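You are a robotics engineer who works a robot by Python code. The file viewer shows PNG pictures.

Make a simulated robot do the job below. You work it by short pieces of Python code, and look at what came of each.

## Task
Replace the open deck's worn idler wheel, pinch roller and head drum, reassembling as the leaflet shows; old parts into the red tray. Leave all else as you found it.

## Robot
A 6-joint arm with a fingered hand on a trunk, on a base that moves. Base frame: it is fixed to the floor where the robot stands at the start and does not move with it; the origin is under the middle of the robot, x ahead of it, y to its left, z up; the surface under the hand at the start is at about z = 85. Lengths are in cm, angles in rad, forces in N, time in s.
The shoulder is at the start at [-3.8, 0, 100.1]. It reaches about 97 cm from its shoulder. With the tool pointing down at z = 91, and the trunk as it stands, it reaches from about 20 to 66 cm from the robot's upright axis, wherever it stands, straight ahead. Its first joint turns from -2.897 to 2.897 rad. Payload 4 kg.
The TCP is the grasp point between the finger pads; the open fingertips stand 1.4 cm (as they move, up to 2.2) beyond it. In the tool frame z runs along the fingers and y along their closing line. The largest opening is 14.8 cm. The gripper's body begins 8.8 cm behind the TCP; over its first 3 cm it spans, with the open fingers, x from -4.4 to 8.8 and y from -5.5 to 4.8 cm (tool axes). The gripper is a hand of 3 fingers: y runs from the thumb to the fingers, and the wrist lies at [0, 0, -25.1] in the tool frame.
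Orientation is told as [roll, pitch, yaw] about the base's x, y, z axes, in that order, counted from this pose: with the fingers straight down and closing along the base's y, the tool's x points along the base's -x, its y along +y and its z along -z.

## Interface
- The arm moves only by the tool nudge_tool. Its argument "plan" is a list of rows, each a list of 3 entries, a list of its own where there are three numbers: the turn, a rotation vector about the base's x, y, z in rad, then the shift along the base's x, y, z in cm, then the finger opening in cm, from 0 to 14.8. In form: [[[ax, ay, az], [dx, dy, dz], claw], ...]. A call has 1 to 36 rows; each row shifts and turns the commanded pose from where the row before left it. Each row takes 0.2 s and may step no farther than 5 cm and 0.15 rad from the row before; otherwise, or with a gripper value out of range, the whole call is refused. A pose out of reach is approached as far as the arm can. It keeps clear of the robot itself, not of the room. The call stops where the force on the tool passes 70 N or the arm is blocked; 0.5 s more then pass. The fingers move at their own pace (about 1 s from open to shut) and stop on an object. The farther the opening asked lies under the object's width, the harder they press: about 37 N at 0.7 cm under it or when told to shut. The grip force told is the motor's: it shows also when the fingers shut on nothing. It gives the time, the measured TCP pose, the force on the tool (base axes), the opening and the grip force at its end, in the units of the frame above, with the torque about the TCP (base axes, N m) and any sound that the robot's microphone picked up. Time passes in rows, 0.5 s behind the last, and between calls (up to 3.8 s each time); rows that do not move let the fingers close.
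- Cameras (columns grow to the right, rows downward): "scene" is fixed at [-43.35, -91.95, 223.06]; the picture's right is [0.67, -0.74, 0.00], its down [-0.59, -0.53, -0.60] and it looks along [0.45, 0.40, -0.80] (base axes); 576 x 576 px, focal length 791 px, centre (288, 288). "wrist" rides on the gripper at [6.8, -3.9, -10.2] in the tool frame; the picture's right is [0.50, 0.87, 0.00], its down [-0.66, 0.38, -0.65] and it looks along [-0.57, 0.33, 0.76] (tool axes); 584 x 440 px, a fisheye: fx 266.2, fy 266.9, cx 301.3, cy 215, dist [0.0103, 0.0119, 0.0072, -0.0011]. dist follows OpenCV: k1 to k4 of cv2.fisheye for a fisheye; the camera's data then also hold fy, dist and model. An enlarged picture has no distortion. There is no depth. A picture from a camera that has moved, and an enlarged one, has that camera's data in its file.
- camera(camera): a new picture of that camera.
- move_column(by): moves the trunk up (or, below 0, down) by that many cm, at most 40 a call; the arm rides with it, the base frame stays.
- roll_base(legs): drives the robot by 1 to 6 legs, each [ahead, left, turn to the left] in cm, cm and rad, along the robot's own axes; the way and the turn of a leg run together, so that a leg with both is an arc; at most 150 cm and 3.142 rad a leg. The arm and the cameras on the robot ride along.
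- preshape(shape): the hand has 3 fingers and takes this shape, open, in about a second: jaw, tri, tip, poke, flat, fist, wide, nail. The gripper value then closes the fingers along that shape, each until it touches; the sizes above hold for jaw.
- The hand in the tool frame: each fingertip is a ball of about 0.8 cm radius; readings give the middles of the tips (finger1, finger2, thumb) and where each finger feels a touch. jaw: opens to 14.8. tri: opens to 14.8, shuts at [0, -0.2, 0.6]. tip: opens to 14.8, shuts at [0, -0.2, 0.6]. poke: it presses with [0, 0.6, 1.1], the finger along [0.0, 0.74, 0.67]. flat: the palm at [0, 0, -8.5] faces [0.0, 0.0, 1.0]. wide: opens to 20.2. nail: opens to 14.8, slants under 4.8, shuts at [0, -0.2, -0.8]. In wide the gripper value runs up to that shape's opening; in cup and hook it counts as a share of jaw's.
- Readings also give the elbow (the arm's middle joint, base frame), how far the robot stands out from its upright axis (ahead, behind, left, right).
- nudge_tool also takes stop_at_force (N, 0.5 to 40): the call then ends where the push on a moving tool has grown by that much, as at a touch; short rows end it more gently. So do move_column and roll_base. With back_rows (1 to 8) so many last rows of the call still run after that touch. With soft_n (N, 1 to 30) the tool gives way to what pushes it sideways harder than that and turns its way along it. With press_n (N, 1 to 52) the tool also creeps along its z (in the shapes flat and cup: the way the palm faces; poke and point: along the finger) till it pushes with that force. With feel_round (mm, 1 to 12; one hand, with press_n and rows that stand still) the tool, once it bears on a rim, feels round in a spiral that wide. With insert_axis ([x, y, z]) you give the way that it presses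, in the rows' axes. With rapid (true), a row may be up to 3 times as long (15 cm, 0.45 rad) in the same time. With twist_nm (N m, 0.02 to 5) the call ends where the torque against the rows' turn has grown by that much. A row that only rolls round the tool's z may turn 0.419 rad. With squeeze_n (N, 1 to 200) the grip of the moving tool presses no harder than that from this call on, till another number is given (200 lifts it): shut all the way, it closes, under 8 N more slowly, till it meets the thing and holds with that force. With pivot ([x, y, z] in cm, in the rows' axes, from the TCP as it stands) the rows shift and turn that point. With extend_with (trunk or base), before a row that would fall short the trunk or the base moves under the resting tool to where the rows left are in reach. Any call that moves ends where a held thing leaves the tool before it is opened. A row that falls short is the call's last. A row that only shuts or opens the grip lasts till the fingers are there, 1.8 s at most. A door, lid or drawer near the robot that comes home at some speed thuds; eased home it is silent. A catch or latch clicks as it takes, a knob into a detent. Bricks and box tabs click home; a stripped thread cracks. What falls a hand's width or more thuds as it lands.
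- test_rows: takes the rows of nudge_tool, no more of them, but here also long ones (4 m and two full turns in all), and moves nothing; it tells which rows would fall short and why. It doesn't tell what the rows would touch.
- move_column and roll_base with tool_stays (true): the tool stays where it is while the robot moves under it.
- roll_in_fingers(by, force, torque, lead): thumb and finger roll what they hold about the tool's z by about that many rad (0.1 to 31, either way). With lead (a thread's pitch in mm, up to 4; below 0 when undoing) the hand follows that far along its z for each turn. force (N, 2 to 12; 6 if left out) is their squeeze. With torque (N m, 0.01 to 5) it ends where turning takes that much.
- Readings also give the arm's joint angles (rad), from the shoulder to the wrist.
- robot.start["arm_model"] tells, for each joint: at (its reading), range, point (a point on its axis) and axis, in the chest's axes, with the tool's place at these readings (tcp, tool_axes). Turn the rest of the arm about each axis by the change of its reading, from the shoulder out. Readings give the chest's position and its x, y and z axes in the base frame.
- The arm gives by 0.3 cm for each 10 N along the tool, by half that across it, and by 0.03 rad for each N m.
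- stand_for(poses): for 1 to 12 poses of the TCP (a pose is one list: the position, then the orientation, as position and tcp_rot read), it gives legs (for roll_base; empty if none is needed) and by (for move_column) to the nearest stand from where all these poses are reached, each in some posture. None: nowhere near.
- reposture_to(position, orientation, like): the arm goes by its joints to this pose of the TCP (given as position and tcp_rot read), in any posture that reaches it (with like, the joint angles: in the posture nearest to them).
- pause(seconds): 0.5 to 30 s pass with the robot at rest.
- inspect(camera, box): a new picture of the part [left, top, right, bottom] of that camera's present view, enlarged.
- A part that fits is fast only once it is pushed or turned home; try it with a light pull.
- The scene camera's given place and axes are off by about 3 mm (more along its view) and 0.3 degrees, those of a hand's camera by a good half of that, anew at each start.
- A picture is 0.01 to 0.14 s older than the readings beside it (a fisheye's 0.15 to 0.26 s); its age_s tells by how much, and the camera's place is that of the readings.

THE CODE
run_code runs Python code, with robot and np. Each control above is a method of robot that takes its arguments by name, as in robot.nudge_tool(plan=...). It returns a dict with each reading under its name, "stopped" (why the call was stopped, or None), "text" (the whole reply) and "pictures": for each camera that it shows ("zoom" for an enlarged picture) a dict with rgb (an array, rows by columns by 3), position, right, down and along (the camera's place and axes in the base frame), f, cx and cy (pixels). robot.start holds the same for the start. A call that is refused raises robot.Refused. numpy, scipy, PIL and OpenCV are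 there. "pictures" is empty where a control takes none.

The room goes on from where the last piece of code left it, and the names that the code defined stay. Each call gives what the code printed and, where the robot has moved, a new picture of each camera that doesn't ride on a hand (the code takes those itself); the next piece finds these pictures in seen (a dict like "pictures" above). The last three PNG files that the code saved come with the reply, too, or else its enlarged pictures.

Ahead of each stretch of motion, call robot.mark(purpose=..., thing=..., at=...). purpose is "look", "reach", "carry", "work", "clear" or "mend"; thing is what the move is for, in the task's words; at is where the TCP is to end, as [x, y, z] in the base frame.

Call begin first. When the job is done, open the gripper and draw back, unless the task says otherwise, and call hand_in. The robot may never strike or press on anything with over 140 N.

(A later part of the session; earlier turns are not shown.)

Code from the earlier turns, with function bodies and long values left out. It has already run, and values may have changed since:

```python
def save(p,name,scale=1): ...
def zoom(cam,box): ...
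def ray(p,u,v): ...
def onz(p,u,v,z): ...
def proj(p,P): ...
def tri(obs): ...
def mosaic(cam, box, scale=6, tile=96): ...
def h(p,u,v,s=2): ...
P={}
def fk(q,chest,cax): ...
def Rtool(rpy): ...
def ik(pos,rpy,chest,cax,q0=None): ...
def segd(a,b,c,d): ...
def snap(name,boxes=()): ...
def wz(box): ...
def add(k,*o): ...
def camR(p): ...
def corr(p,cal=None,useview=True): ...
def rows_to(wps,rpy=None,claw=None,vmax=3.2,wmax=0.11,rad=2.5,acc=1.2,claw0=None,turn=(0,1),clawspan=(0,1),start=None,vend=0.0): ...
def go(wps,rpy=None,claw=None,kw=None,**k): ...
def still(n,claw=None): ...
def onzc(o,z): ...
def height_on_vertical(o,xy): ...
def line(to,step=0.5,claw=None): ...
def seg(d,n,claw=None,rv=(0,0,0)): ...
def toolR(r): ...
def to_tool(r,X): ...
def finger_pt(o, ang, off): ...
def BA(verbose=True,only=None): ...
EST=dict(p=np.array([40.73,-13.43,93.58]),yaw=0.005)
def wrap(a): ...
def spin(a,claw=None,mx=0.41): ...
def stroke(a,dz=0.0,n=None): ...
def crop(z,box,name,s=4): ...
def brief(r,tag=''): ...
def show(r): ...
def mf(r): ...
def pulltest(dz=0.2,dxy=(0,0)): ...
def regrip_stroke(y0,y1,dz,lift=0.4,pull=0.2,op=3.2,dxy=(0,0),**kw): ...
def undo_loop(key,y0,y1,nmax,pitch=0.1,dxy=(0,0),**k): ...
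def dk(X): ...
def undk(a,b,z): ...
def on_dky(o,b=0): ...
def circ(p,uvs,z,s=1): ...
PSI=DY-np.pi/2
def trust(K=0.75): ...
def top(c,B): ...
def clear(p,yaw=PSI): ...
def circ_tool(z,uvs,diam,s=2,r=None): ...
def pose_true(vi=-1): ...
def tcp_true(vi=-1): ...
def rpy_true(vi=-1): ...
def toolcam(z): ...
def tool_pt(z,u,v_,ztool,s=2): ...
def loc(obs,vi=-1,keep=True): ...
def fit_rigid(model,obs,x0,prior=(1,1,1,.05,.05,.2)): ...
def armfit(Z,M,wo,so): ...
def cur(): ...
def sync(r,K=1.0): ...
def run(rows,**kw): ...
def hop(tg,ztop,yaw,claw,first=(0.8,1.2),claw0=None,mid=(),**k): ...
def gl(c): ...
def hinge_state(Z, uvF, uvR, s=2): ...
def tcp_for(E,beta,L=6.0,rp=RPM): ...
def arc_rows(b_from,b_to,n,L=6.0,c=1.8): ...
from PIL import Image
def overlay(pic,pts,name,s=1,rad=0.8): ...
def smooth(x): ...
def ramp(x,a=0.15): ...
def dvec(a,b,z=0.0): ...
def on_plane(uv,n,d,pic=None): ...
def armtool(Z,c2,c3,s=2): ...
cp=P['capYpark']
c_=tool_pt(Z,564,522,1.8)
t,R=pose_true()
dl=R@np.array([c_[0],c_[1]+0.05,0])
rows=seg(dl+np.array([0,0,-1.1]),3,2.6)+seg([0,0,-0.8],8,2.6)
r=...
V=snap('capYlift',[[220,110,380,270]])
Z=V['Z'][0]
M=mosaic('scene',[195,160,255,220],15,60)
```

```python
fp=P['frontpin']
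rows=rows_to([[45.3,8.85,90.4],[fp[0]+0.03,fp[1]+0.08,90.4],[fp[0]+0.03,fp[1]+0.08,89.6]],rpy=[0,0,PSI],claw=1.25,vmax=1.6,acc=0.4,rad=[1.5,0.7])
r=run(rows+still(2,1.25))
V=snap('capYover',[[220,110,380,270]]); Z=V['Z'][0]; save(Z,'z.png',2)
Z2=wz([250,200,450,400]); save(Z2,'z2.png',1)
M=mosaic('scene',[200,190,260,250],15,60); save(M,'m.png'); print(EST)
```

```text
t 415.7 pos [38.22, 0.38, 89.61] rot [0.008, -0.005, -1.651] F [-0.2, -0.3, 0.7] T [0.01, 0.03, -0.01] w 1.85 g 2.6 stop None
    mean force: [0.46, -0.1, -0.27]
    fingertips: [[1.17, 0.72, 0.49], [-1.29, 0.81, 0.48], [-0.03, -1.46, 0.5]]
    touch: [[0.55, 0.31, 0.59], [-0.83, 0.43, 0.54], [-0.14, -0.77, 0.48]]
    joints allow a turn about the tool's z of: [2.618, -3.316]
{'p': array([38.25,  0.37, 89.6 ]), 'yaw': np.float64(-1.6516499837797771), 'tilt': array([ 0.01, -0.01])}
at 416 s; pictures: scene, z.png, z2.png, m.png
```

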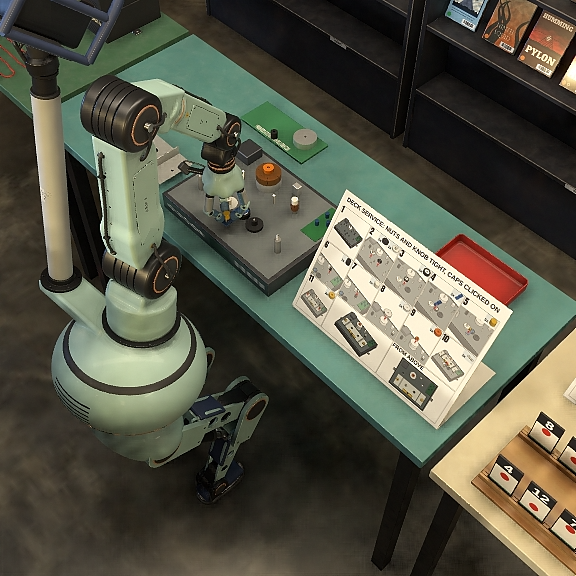

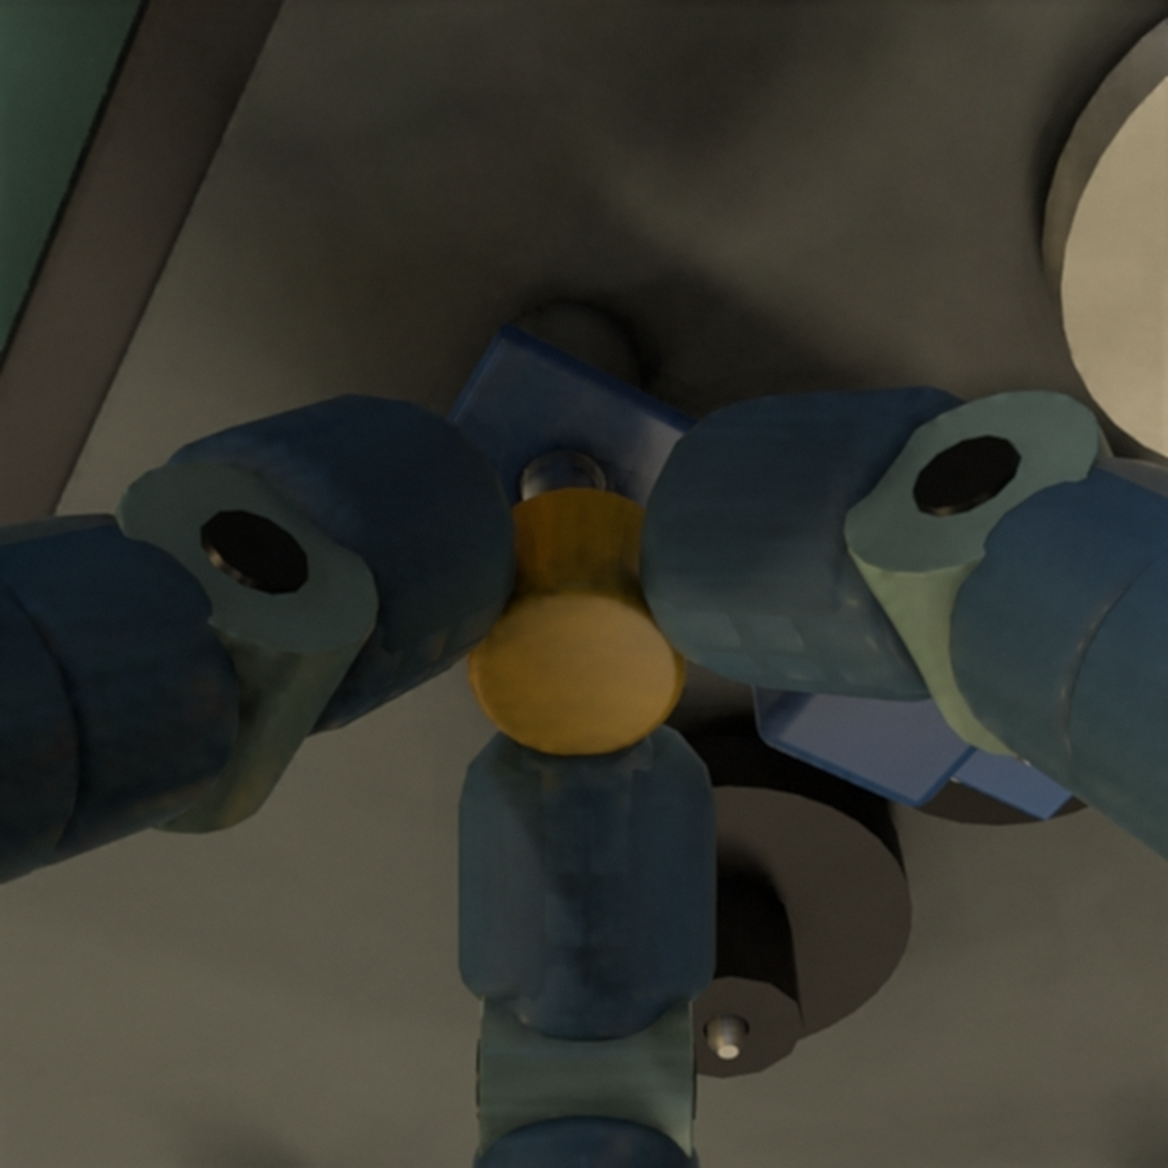

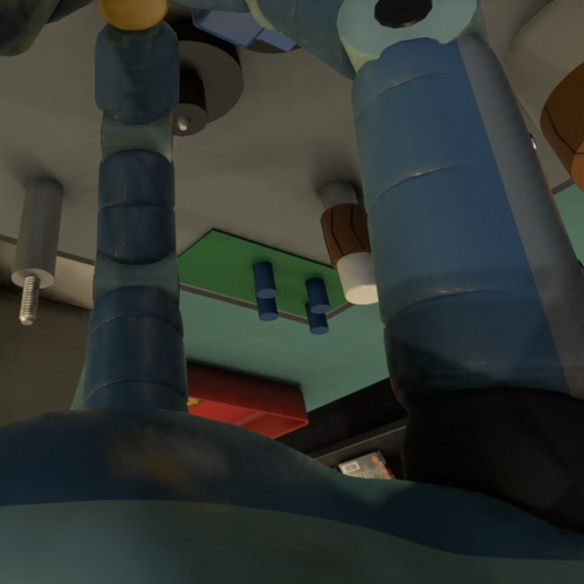

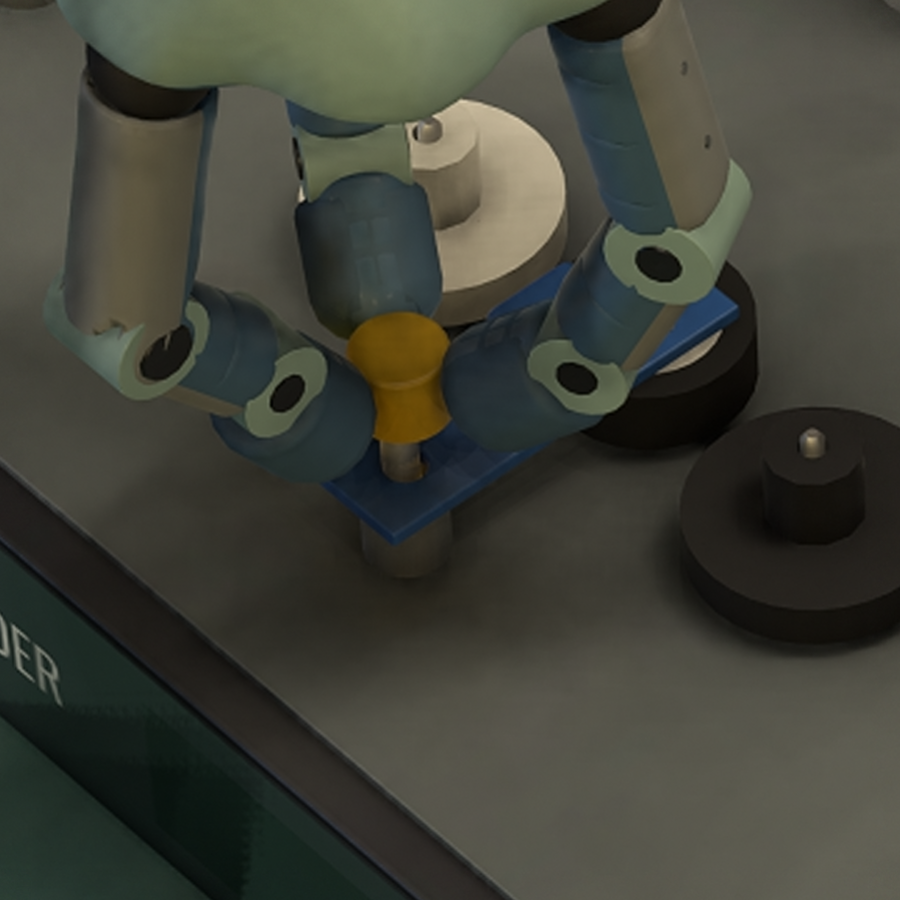

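```python
r=run(seg([-0.11,-0.02,-0.1],1,1.25)+still(1,1.25)+seg([0,0,-1.15],11,1.25),stop_at_force=2.5)
print(r['text'][:700])
V=snap('capYon',[[220,110,380,270]]); Z=V['Z'][0]; save(Z,'z.png',2)
M=mosaic('scene',[200,190,260,250],15,60); save(M,'m.png'); print(EST)
```

```text
t 419.1 pos [38.37, 0.37, 88.52] rot [0.008, -0.005, -1.651] F [-1.8, -0.2, 1.9] T [0.01, 0.01, -0.03] w 1.86 g 2.4 stop stopped in row 13: the force on the tool changed by as much as was asked; the commanded pose now lies on the row's line, as far along as the tool got
    fingertips: [[1.17, 0.72, 0.49], [-1.28, 0.76, 0.44], [-0.03, -1.46, 0.5]]
    touch: [[0.6, 0.3, 0.4], [-0.77, 0.49, 0.42], [-0.1, -0.8, 0.49]]
    joints allow a turn about the tool's z of: [2.618, -3.316]
    stopped in row 13: the force on the tool changed by as much as was asked; the commanded pose now lies on the row's line, as far along as the tool got
t: 419.1
position: [38.37, 0.37, 88.52]
tcp_rot: [0.008, -0.005, -1.651]
ft_force: [-1.8, -0.2, 1.9]
ft_torque: [0.01, 0.01, -0.03]
grip_width: 1.86
grasp_force: 2.4
shape: wide
fingertips: [[1.17, 0.72, 0.49], [-1.28, 0.76, 0.44], [-0.03, -1.46, 0.5]]
touch: [[0.6, 0.3, 0.4], [-0.77, 0.49, 0.42], [-0.1, -0.8, 0.49]]
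joint angles: [-0.19, -0.232, 0.0, 2.485, -0.07, 0.689, 0.316]
elbow: [13.48, -4.8, 137.57]
joints allow a turn about the tool's z of: [2.618, -3.316]
trunk travel left (down, up): [-15.0, 16.7]
robot x, y, heading: [14.72, -3.97, -0.006]
stands out: [28.7, 31.6, 34.5, 26.0]
chest position: [8.15, -4.06, 100.67]
chest axes: [[0.9806, -0.0026, -0.196], [0.0026, 1.0, 0.0], [0.196,
{'p': array([38.37,  0.37, 88.52]), 'yaw': np.float64(-1.6510000000000002), 'tilt': array([ 0.01, -0.01])}
at 419 s; pictures: scene, z.png, m.png
```

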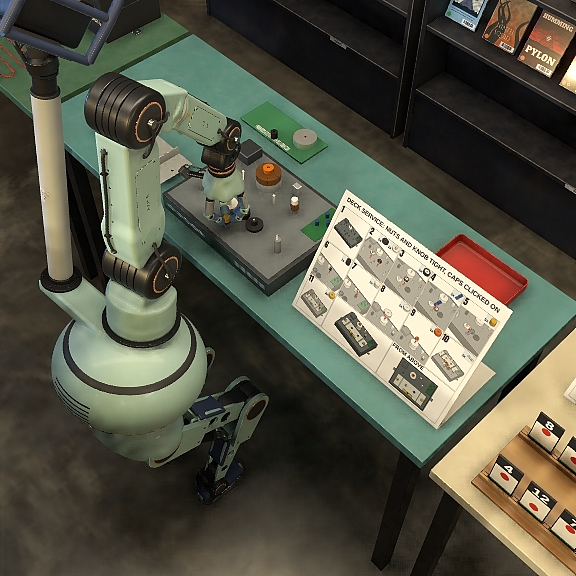

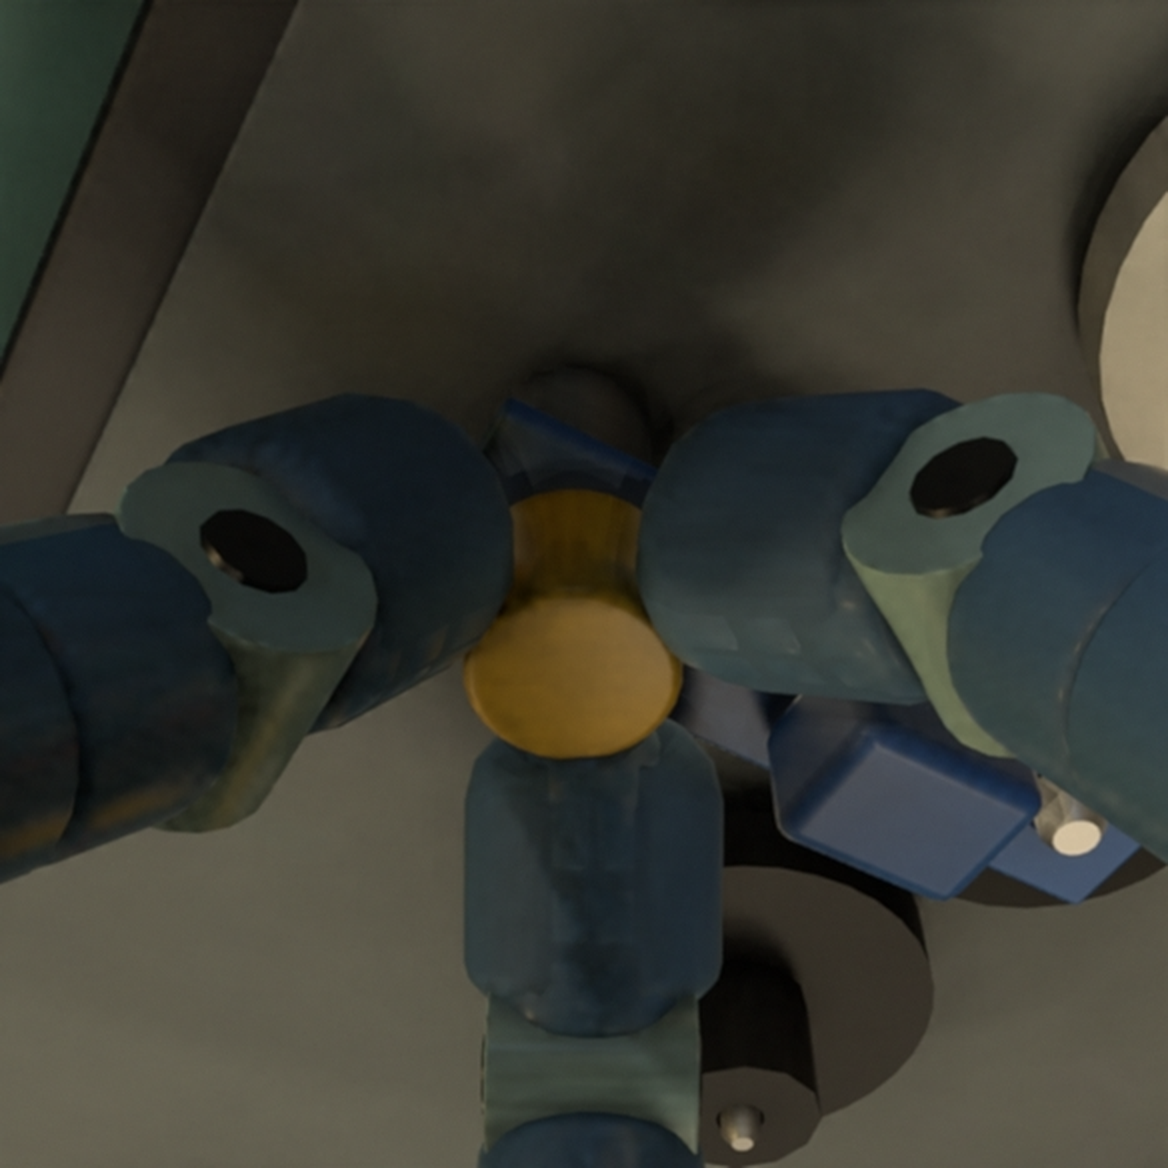

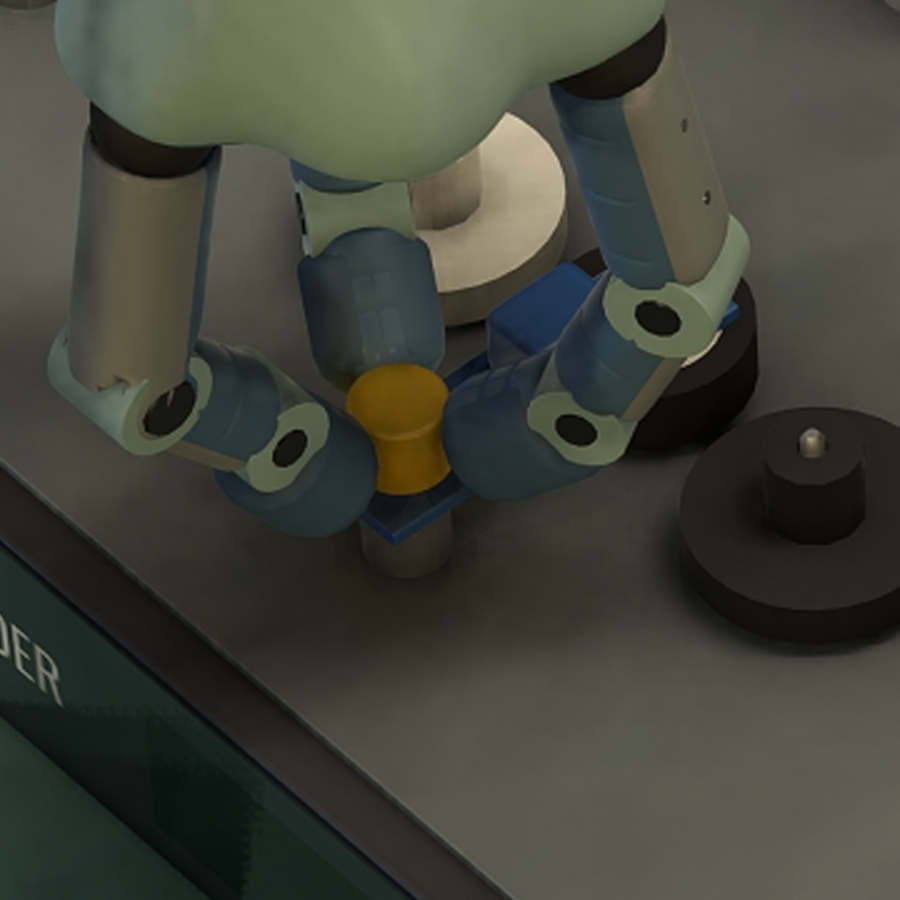

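```python
robot.mark(purpose='work',thing='yellow cap: press till it clicks',at=[38.25,0.3,88.25])
r=run(seg([-0.06,0,0],1,0.9)+still(2,0.9)+seg([0,0,-0.45],9,0.9),squeeze_n=12,stop_at_force=12)
print(r['text'])
V=snap('capYpress',[[220,110,380,270]]); Z=V['Z'][0]; save(Z,'z.png',1)
M=mosaic('scene',[200,190,260,250],15,60); save(M,'m.png'); print(EST)
```

```text
t 421.7 pos [38.15, 0.44, 88.18] rot [0.008, -0.005, -1.651] F [-1.1, 1.9, 4.9] T [0.02, 0.01, 0.01] w 1.62 g 12.4 stop None
    fingertips: [[1.02, 0.49, 0.36], [-1.05, 0.74, 0.37], [-0.04, -1.33, 0.4]]
    touch: [[0.49, 0.31, 0.25], [-0.68, 0.51, 0.41], [-0.15, -0.78, 0.41]]
    joints allow a turn about the tool's z of: [2.618, -3.316]
t: 421.7
position: [38.15, 0.44, 88.18]
tcp_rot: [0.008, -0.005, -1.651]
ft_force: [-1.1, 1.9, 4.9]
ft_torque: [0.02, 0.01, 0.01]
grip_width: 1.62
grasp_force: 12.4
shape: wide
fingertips: [[1.02, 0.49, 0.36], [-1.05, 0.74, 0.37], [-0.04, -1.33, 0.4]]
touch: [[0.49, 0.31, 0.25], [-0.68, 0.51, 0.41], [-0.15, -0.78, 0.41]]
joint angles: [-0.19, -0.225, 0.0, 2.489, -0.068, 0.681, 0.316]
elbow: [13.86, -4.97, 137.51]
joints allow a turn about the tool's z of: [2.618, -3.316]
trunk travel left (down, up): [-15.0, 16.7]
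robot x, y, heading: [14.72, -3.97, -0.004]
stands out: [28.7, 31.6, 34.5, 26.0]
chest position: [8.13, -4.04, 100.68]
chest axes: [[0.9806, -0.0026, -0.1958], [0.0026, 1.0, -0.0002], [0.1958, -0.0003, 0.9807]]
{'p': array([38.31,  0.37, 88.07]), 'yaw': np.float64(-1.6510000000000002), 'tilt': array([ 0.01, -0.01])}
at 422 s; pictures: scene, z.png, m.png
```

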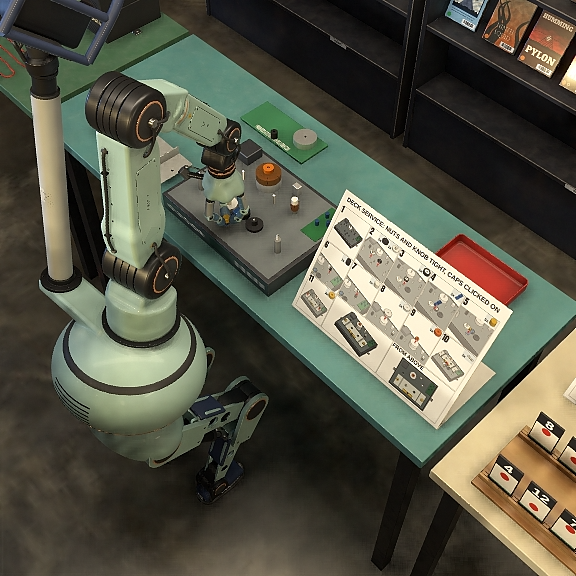

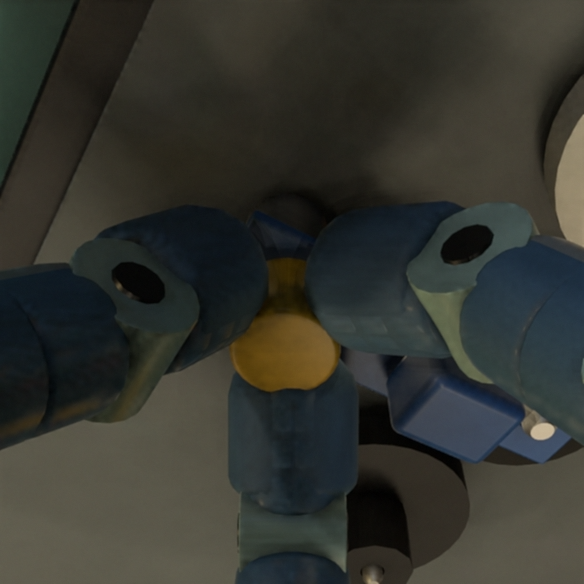

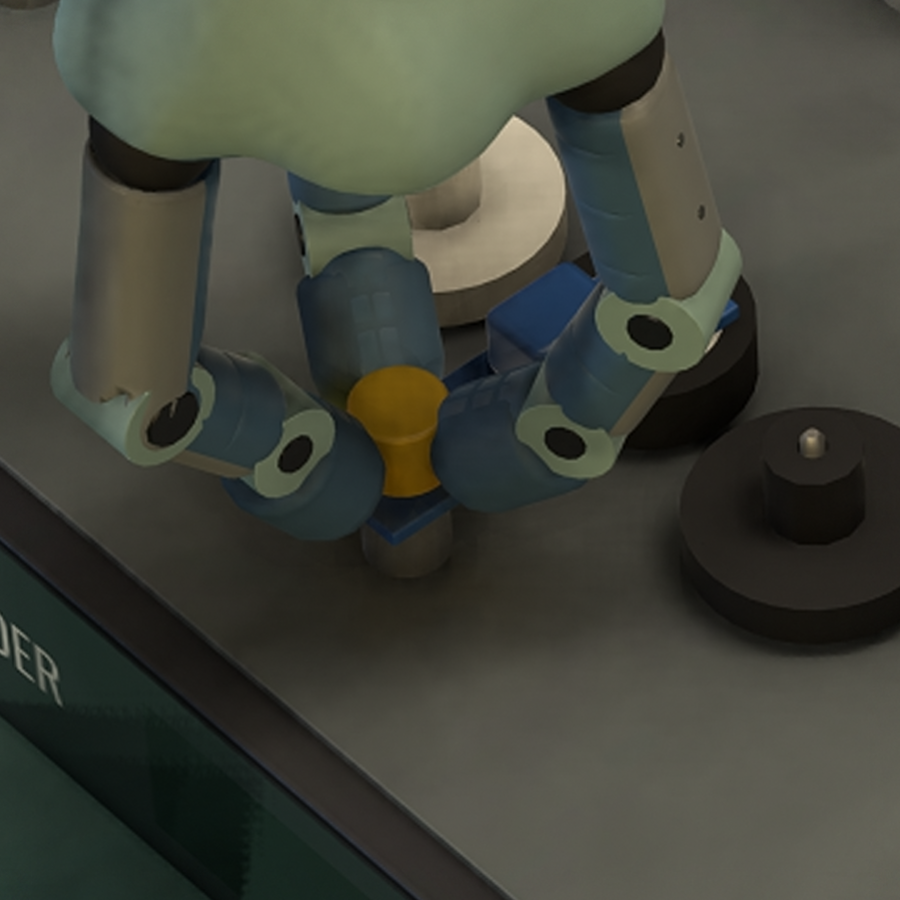

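```python
print(height_on_vertical((M,398,403),P['capY'][:2]))
r=run(seg([0,-0.04,-0.36],8,0.9),stop_at_force=9)
print(r['text'])
M=mosaic('scene',[200,190,260,250],15,60); save(M,'m.png'); print(EST)
```

```text
[38.31  0.3  88.34]
t 423.5 pos [38.15, 0.42, 88.14] rot [0.01, -0.003, -1.651] F [-1.0, 6.3, 11.5] T [0.04, 0.0, 0.0] w 1.69 g 12.3 stop None
    fingertips: [[1.02, 0.49, 0.36], [-1.05, 0.74, 0.37], [-0.04, -1.33, 0.4]]
    touch: [[0.57, 0.4, 0.71], [-0.74, 0.46, 0.49], [-0.15, -0.79, 0.4]]
    joints allow a turn about the tool's z of: [2.618, -3.316]
t: 423.5
position: [38.15, 0.42, 88.14]
tcp_rot: [0.01, -0.003, -1.651]
ft_force: [-1.0, 6.3, 11.5]
ft_torque: [0.04, 0.0, 0.0]
grip_width: 1.69
grasp_force: 12.3
shape: wide
fingertips: [[1.02, 0.49, 0.36], [-1.05, 0.74, 0.37], [-0.04, -1.33, 0.4]]
touch: [[0.57, 0.4, 0.71], [-0.74, 0.46, 0.49], [-0.15, -0.79, 0.4]]
joint angles: [-0.188, -0.227, 0.0, 2.492, -0.066, 0.675, 0.312]
elbow: [13.95, -4.97, 137.74]
joints allow a turn about the tool's z of: [2.618, -3.316]
trunk travel left (down, up): [-15.0, 16.7]
robot x, y, heading: [14.72, -3.97, -0.004]
stands out: [28.6, 31.6, 34.5, 26.0]
chest position: [8.12, -4.02, 100.67]
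chest axes: [[0.9807, -0.0026, -0.1957], [0.0026, 1.0, -0.0004], [0.1957, -0.0001, 0.9807]]
{'p': array([38.31,  0.33, 87.71]), 'yaw': np.float64(-1.6510000000000002), 'tilt': array([ 0.01, -0.  ])}
at 424 s; pictures: scene, m.png
```

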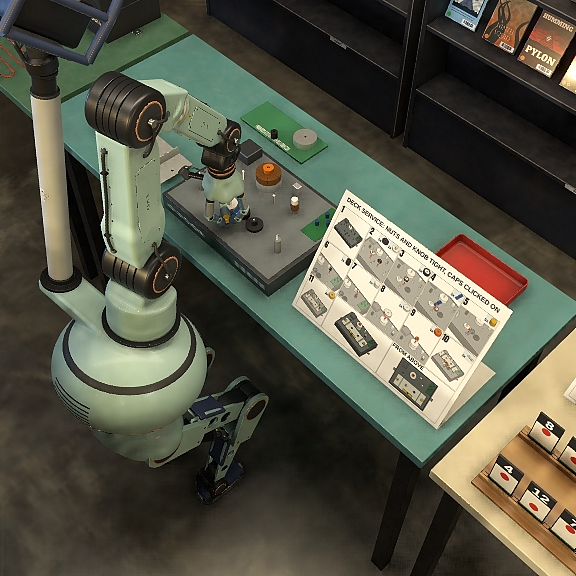

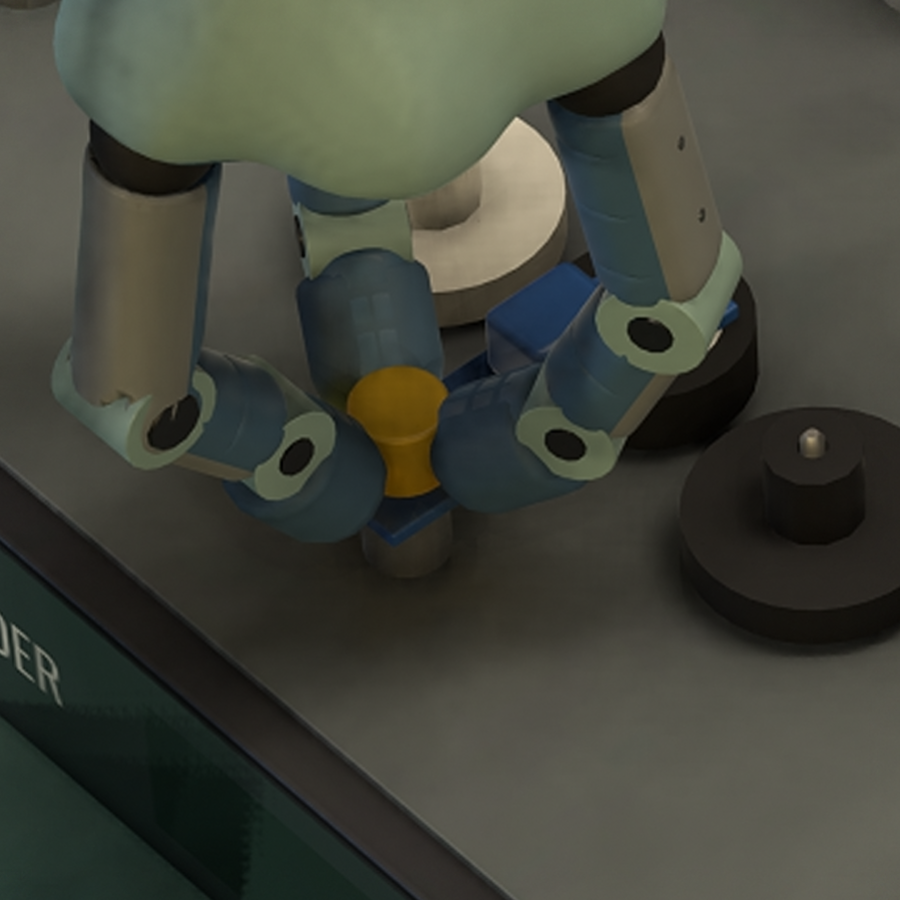

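```python
rows=seg([0,0.05,0.5],2,0.9)+[[[0,0,0],[0,0,0.1],2.2],[[0,0,0],[0,0,0.1],2.9]]+still(3,2.9)
r=run(rows)
if 'touch' not in r['text']:
    r2=r['position']
    rows=seg([0,0,0.5],1,2.9)+seg([0.0,-0.03,1.3],2,2.9)+still(1,1.8)+still(1,0.8)+still(3,0.0)
    r=run(rows,squeeze_n=15)
V=snap('capYtop',[[220,110,380,270]]); Z=V['Z'][0]; save(Z,'z.png',2)
M=mosaic('scene',[200,190,260,250],15,60); save(M,'m.png'); print(EST)
```

```text
t 425.0 pos [38.26, 0.35, 88.49] rot [0.008, -0.005, -1.651] F [0.0, 0.1, -0.7] T [0.0, -0.01, 0.01] w 2.98 g 0.0 stop None
    mean force: [-0.16, 0.17, 0.22]
    fingertips: [[1.94, 1.08, 0.6], [-1.82, 1.08, 0.71], [0.07, -2.16, 0.67]]
    joints allow a turn about the tool's z of: [2.618, -3.316]
t 428.0 pos [38.28, 0.07, 90.1] rot [0.008, -0.005, -1.651] F [-0.4, -0.3, 0.4] T [-0.01, -0.04, 0.0] w 0.0 g 15.6 stop None
    mean force: [-0.05, -0.1, -0.03]
    fingertips: [[0.72, 0.26, 0.56], [-0.61, 0.35, 0.62], [-0.06, -0.59, 0.59]]
    joints allow a turn about the tool's z of: [2.618, -3.316]
{'p': array([38.29,  0.23, 90.19]), 'yaw': np.float64(-1.6510000000000002), 'tilt': array([ 0.01, -0.01])}
at 428 s; pictures: scene, z.png, m.png
```

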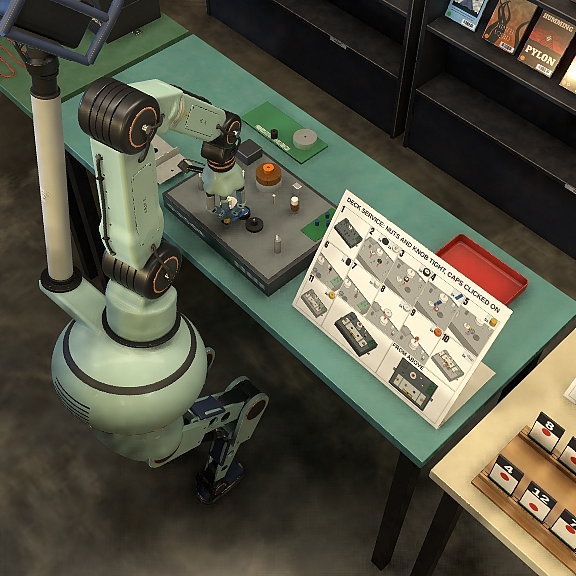

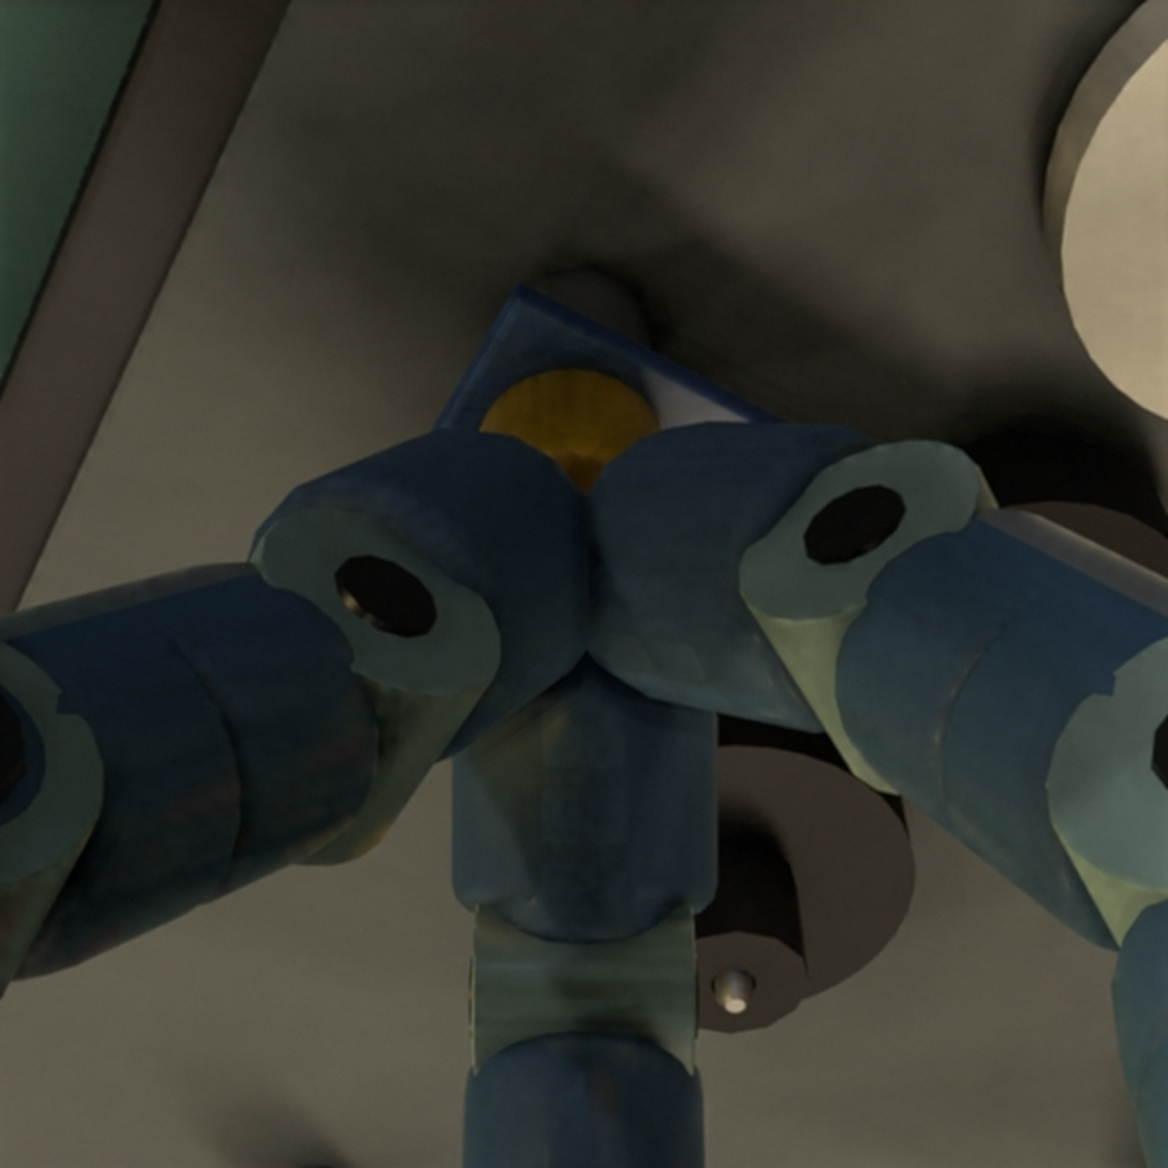

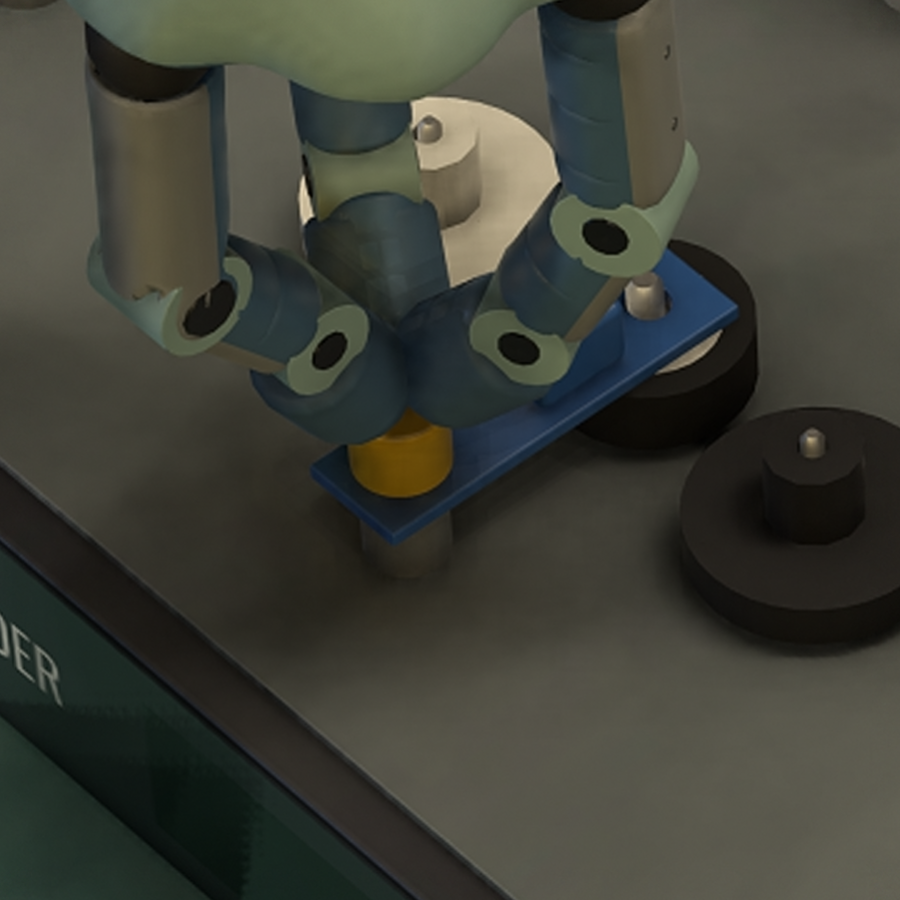

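```python
r=run(seg([-0.08,0,-0.2],1,0.0)+seg([0,0,-1.3],16,0.0),stop_at_force=15)
print(r['text'])
M=mosaic('scene',[200,190,260,250],15,60); save(M,'m.png'); print(EST)
```

```text
t 431.0 pos [38.13, 0.35, 89.71] rot [0.008, -0.005, -1.651] F [0.4, 0.7, 2.5] T [-0.01, -0.04, -0.01] w 0.0 g 11.4 stop stopped in row 12: the force on the tool changed by as much as was asked; the commanded pose now lies on the row's line, as far along as the tool got
    fingertips: [[0.72, 0.26, 0.56], [-0.61, 0.35, 0.62], [-0.06, -0.59, 0.59]]
    joints allow a turn about the tool's z of: [2.618, -3.316]
    heard: snap
    stopped in row 12: the force on the tool changed by as much as was asked; the commanded pose now lies on the row's line, as far along as the tool got
t: 431.0
position: [38.13, 0.35, 89.71]
tcp_rot: [0.008, -0.005, -1.651]
ft_force: [0.4, 0.7, 2.5]
ft_torque: [-0.01, -0.04, -0.01]
grip_width: 0.0
grasp_force: 11.4
shape: wide
fingertips: [[0.72, 0.26, 0.56], [-0.61, 0.35, 0.62], [-0.06, -0.59, 0.59]]
joint angles: [-0.194, -0.265, 0.0, 2.47, -0.066, 0.738, 0.314]
elbow: [12.53, -5.32, 137.89]
joints allow a turn about the tool's z of: [2.618, -3.316]
trunk travel left (down, up): [-15.0, 16.7]
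robot x, y, heading: [14.72, -3.97, -0.006]
stands out: [28.6, 31.6, 34.5, 26.0]
chest position: [8.16, -4.06, 100.67]
chest axes: [[0.9806, -0.0026, -0.196], [0.0026, 1.0, 0.0], [0.196, -0.0006, 0.9806]]
heard: snap
stopped in row 12: the force on the tool changed by as much as was asked; the commanded pose now lies on the row's line, as far along as the tool got
{'p': array([38.13,  0.35, 89.71]), 'yaw': np.float64(-1.6510000000000002), 'tilt': array([ 0.01, -0.01])}
at 431 s; pictures: scene, m.png
```

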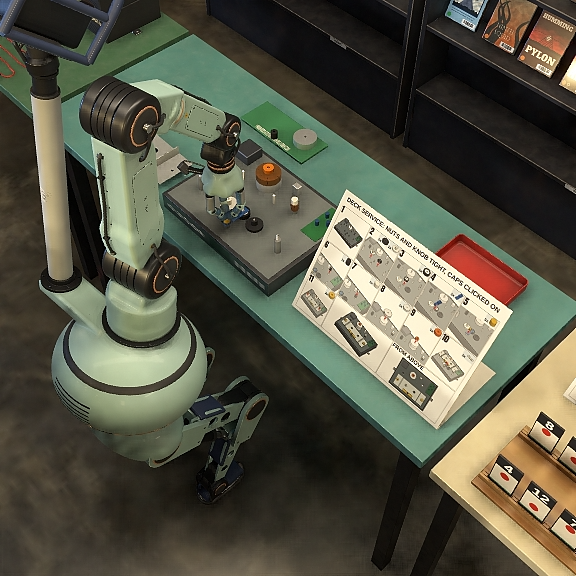

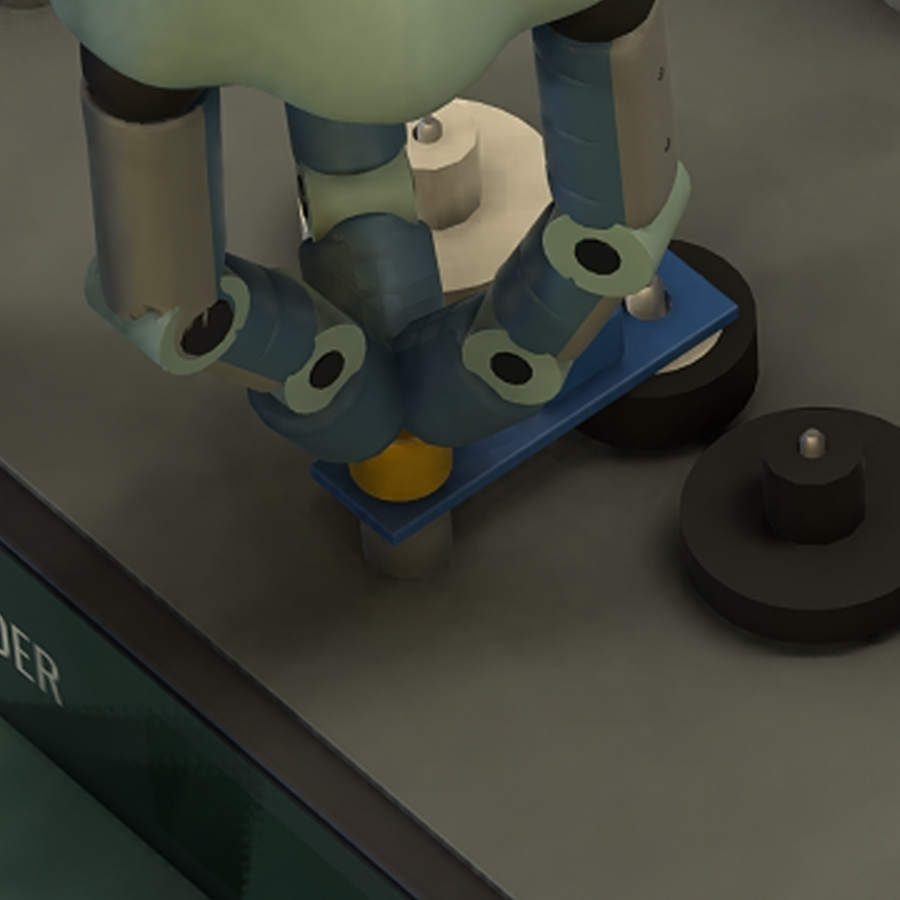

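```python
robot.mark(purpose='work',thing='yellow cap: light pull check',at=[38.2,0.33,88.8])
rows=[[[0,0,0],[0.04,0,0.3],0.0],[[0,0,0],[0.03,0,0.1],1.4],[[0,0,0],[0,0,0],2.7]]+still(1,2.7)+seg([0,0,-1.55],4,2.7)+still(1,2.2)+still(2,1.75)+still(3,1.35)
r=run(rows,squeeze_n=1.8)
Ma=mosaic('scene',[200,190,260,250],15,60)
r=run(seg([0,0,0.24],3,1.35)+still(3,1.35))
Mb=mosaic('scene',[200,190,260,250],15,60)
Image.fromarray(np.hstack([Ma['rgb'][300:600,250:560],Mb['rgb'][300:600,250:560]])).resize((1240,600)).save('m.png'); print(r['text'][-200:])
```

```text
t 435.3 pos [38.19, 0.28, 88.5] rot [0.008, -0.005, -1.651] F [0.3, -0.2, -0.1] T [0.03, -0.02, 0.01] w 1.6 g 1.7 stop None
    mean force: [0.14, -0.06, 0.23]
    fingertips: [[1.4, 0.64, 0.5], [-1.34, 0.77, 0.66], [-0.03, -1.46, 0.53]]
    touch: [[0.56, 0.46, 0.5], [-0.73, 0.39, 0.59], [-0.16, -0.75, 0.57]]
    joints allow a turn about the tool's z of: [2.618, -3.316]
t 436.6 pos [38.13, 0.33, 88.65] rot [0.008, -0.005, -1.651] F [0.5, -0.3, -1.0] T [-0.01, -0.02, 0.01] w 1.66 g 1.6 stop None
    mean force: [0.21, -0.06, -1.01]
    fingertips: [[1.4, 0.64, 0.5], [-1.29, 0.77, 0.51], [-0.03, -1.46, 0.53]]
    touch: [[0.57, 0.35, 0.48], [-0.71, 0.4, 0.54], [-0.17, -0.77, 0.6]]
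    joints allow a turn about the tool's z of: [2.618, -3.316]
x, y, heading: [14.72, -3.97, -0.006]
stands out: [28.6, 31.6, 34.5, 26.0]
chest position: [8.16, -4.06, 100.67]
chest axes: [[0.9806, -0.0026, -0.1961], [0.0026, 1.0, 0.0], [0.1961, -0.0005, 0.9806]]
at 437 s; pictures: scene, m.png
```

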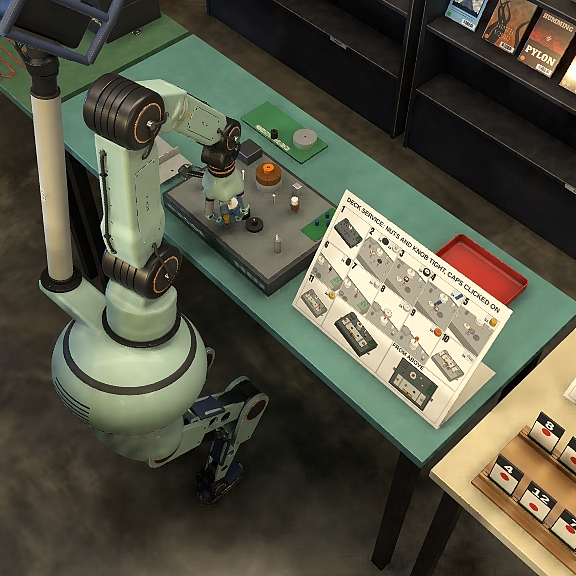

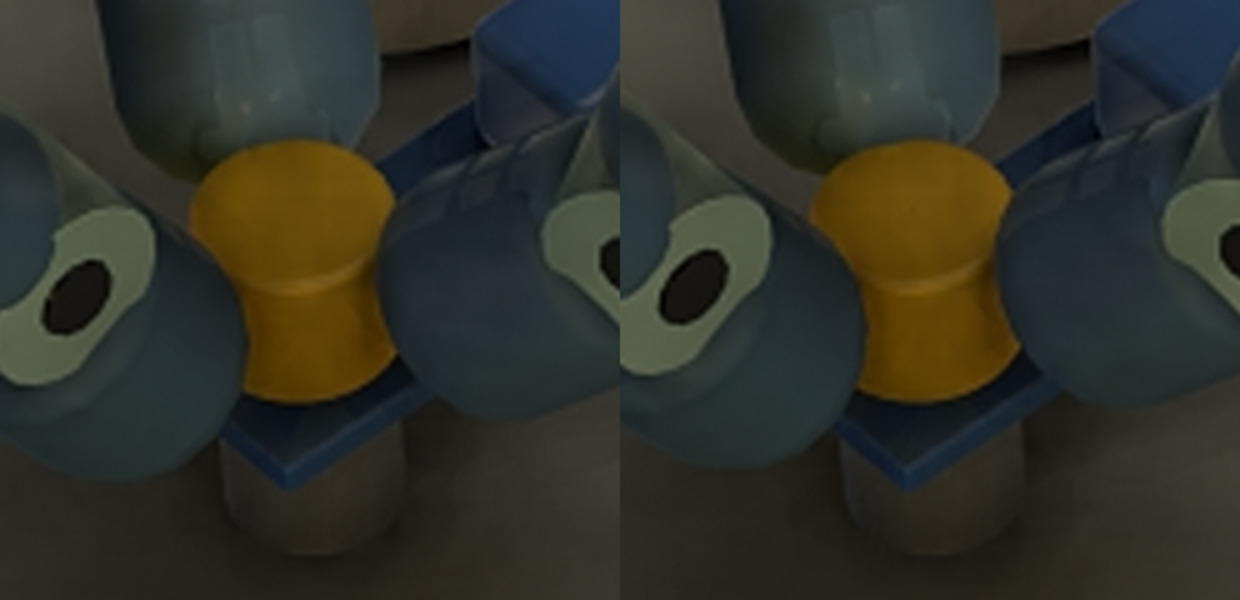

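```python
robot.mark(purpose='clear',thing='yellow cap',at=[38.2,0.3,90.5])
r=run([[[0,0,0],[0,0,-0.1],2.1],[[0,0,0],[0,0,0],2.8]]+still(2,2.8))
cw=P['capW']
robot.mark(purpose='reach',thing='white cap of the pinch roller',at=[float(cw[0]),float(cw[1]),89.45])
rows=rows_to([[38.2,0.3,91.6],[cw[0]-1.0,cw[1]+0.3,92.4],[cw[0],cw[1],91.2]],rpy=[0,0,PSI],claw=2.75,vmax=2.8,acc=0.8,rad=[1.2,1.0])
r=run(rows+still(1,2.75))
V=snap('capWhover',[[220,110,380,270]]); Z=V['Z'][0]; save(Z,'z.png',2)
M=mosaic('scene',[260,165,330,235],13,70); save(M,'m.png'); print(EST)
```

```text
t 437.9 pos [38.13, 0.33, 88.65] rot [0.008, -0.005, -1.651] F [-0.5, 1.1, 0.3] T [0.0, 0.04, 0.0] w 2.85 g 0.1 stop None
    mean force: [-0.15, -0.17, -0.01]
    fingertips: [[1.87, 1.15, 0.63], [-1.95, 1.08, 0.66], [0.0, -2.24, 0.5]]
    joints allow a turn about the tool's z of: [2.618, -3.316]
t 440.6 pos [52.06, -8.4, 91.08] rot [0.002, 0.003, -1.65] F [1.0, -0.5, -0.2] T [0.0, 0.01, 0.05] w 2.86 g 0.0 stop None
    fingertips: [[1.87, 1.15, 0.63], [-1.95, 1.08, 0.66], [0.0, -2.24, 0.5]]
    joints allow a turn about the tool's z of: [2.967, -2.967]
{'p': array([52.07, -8.37, 91.15]), 'yaw': np.float64(-1.6512547865727336), 'tilt': array([0., 0.])}
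at 441 s; pictures: scene, z.png, m.png
```

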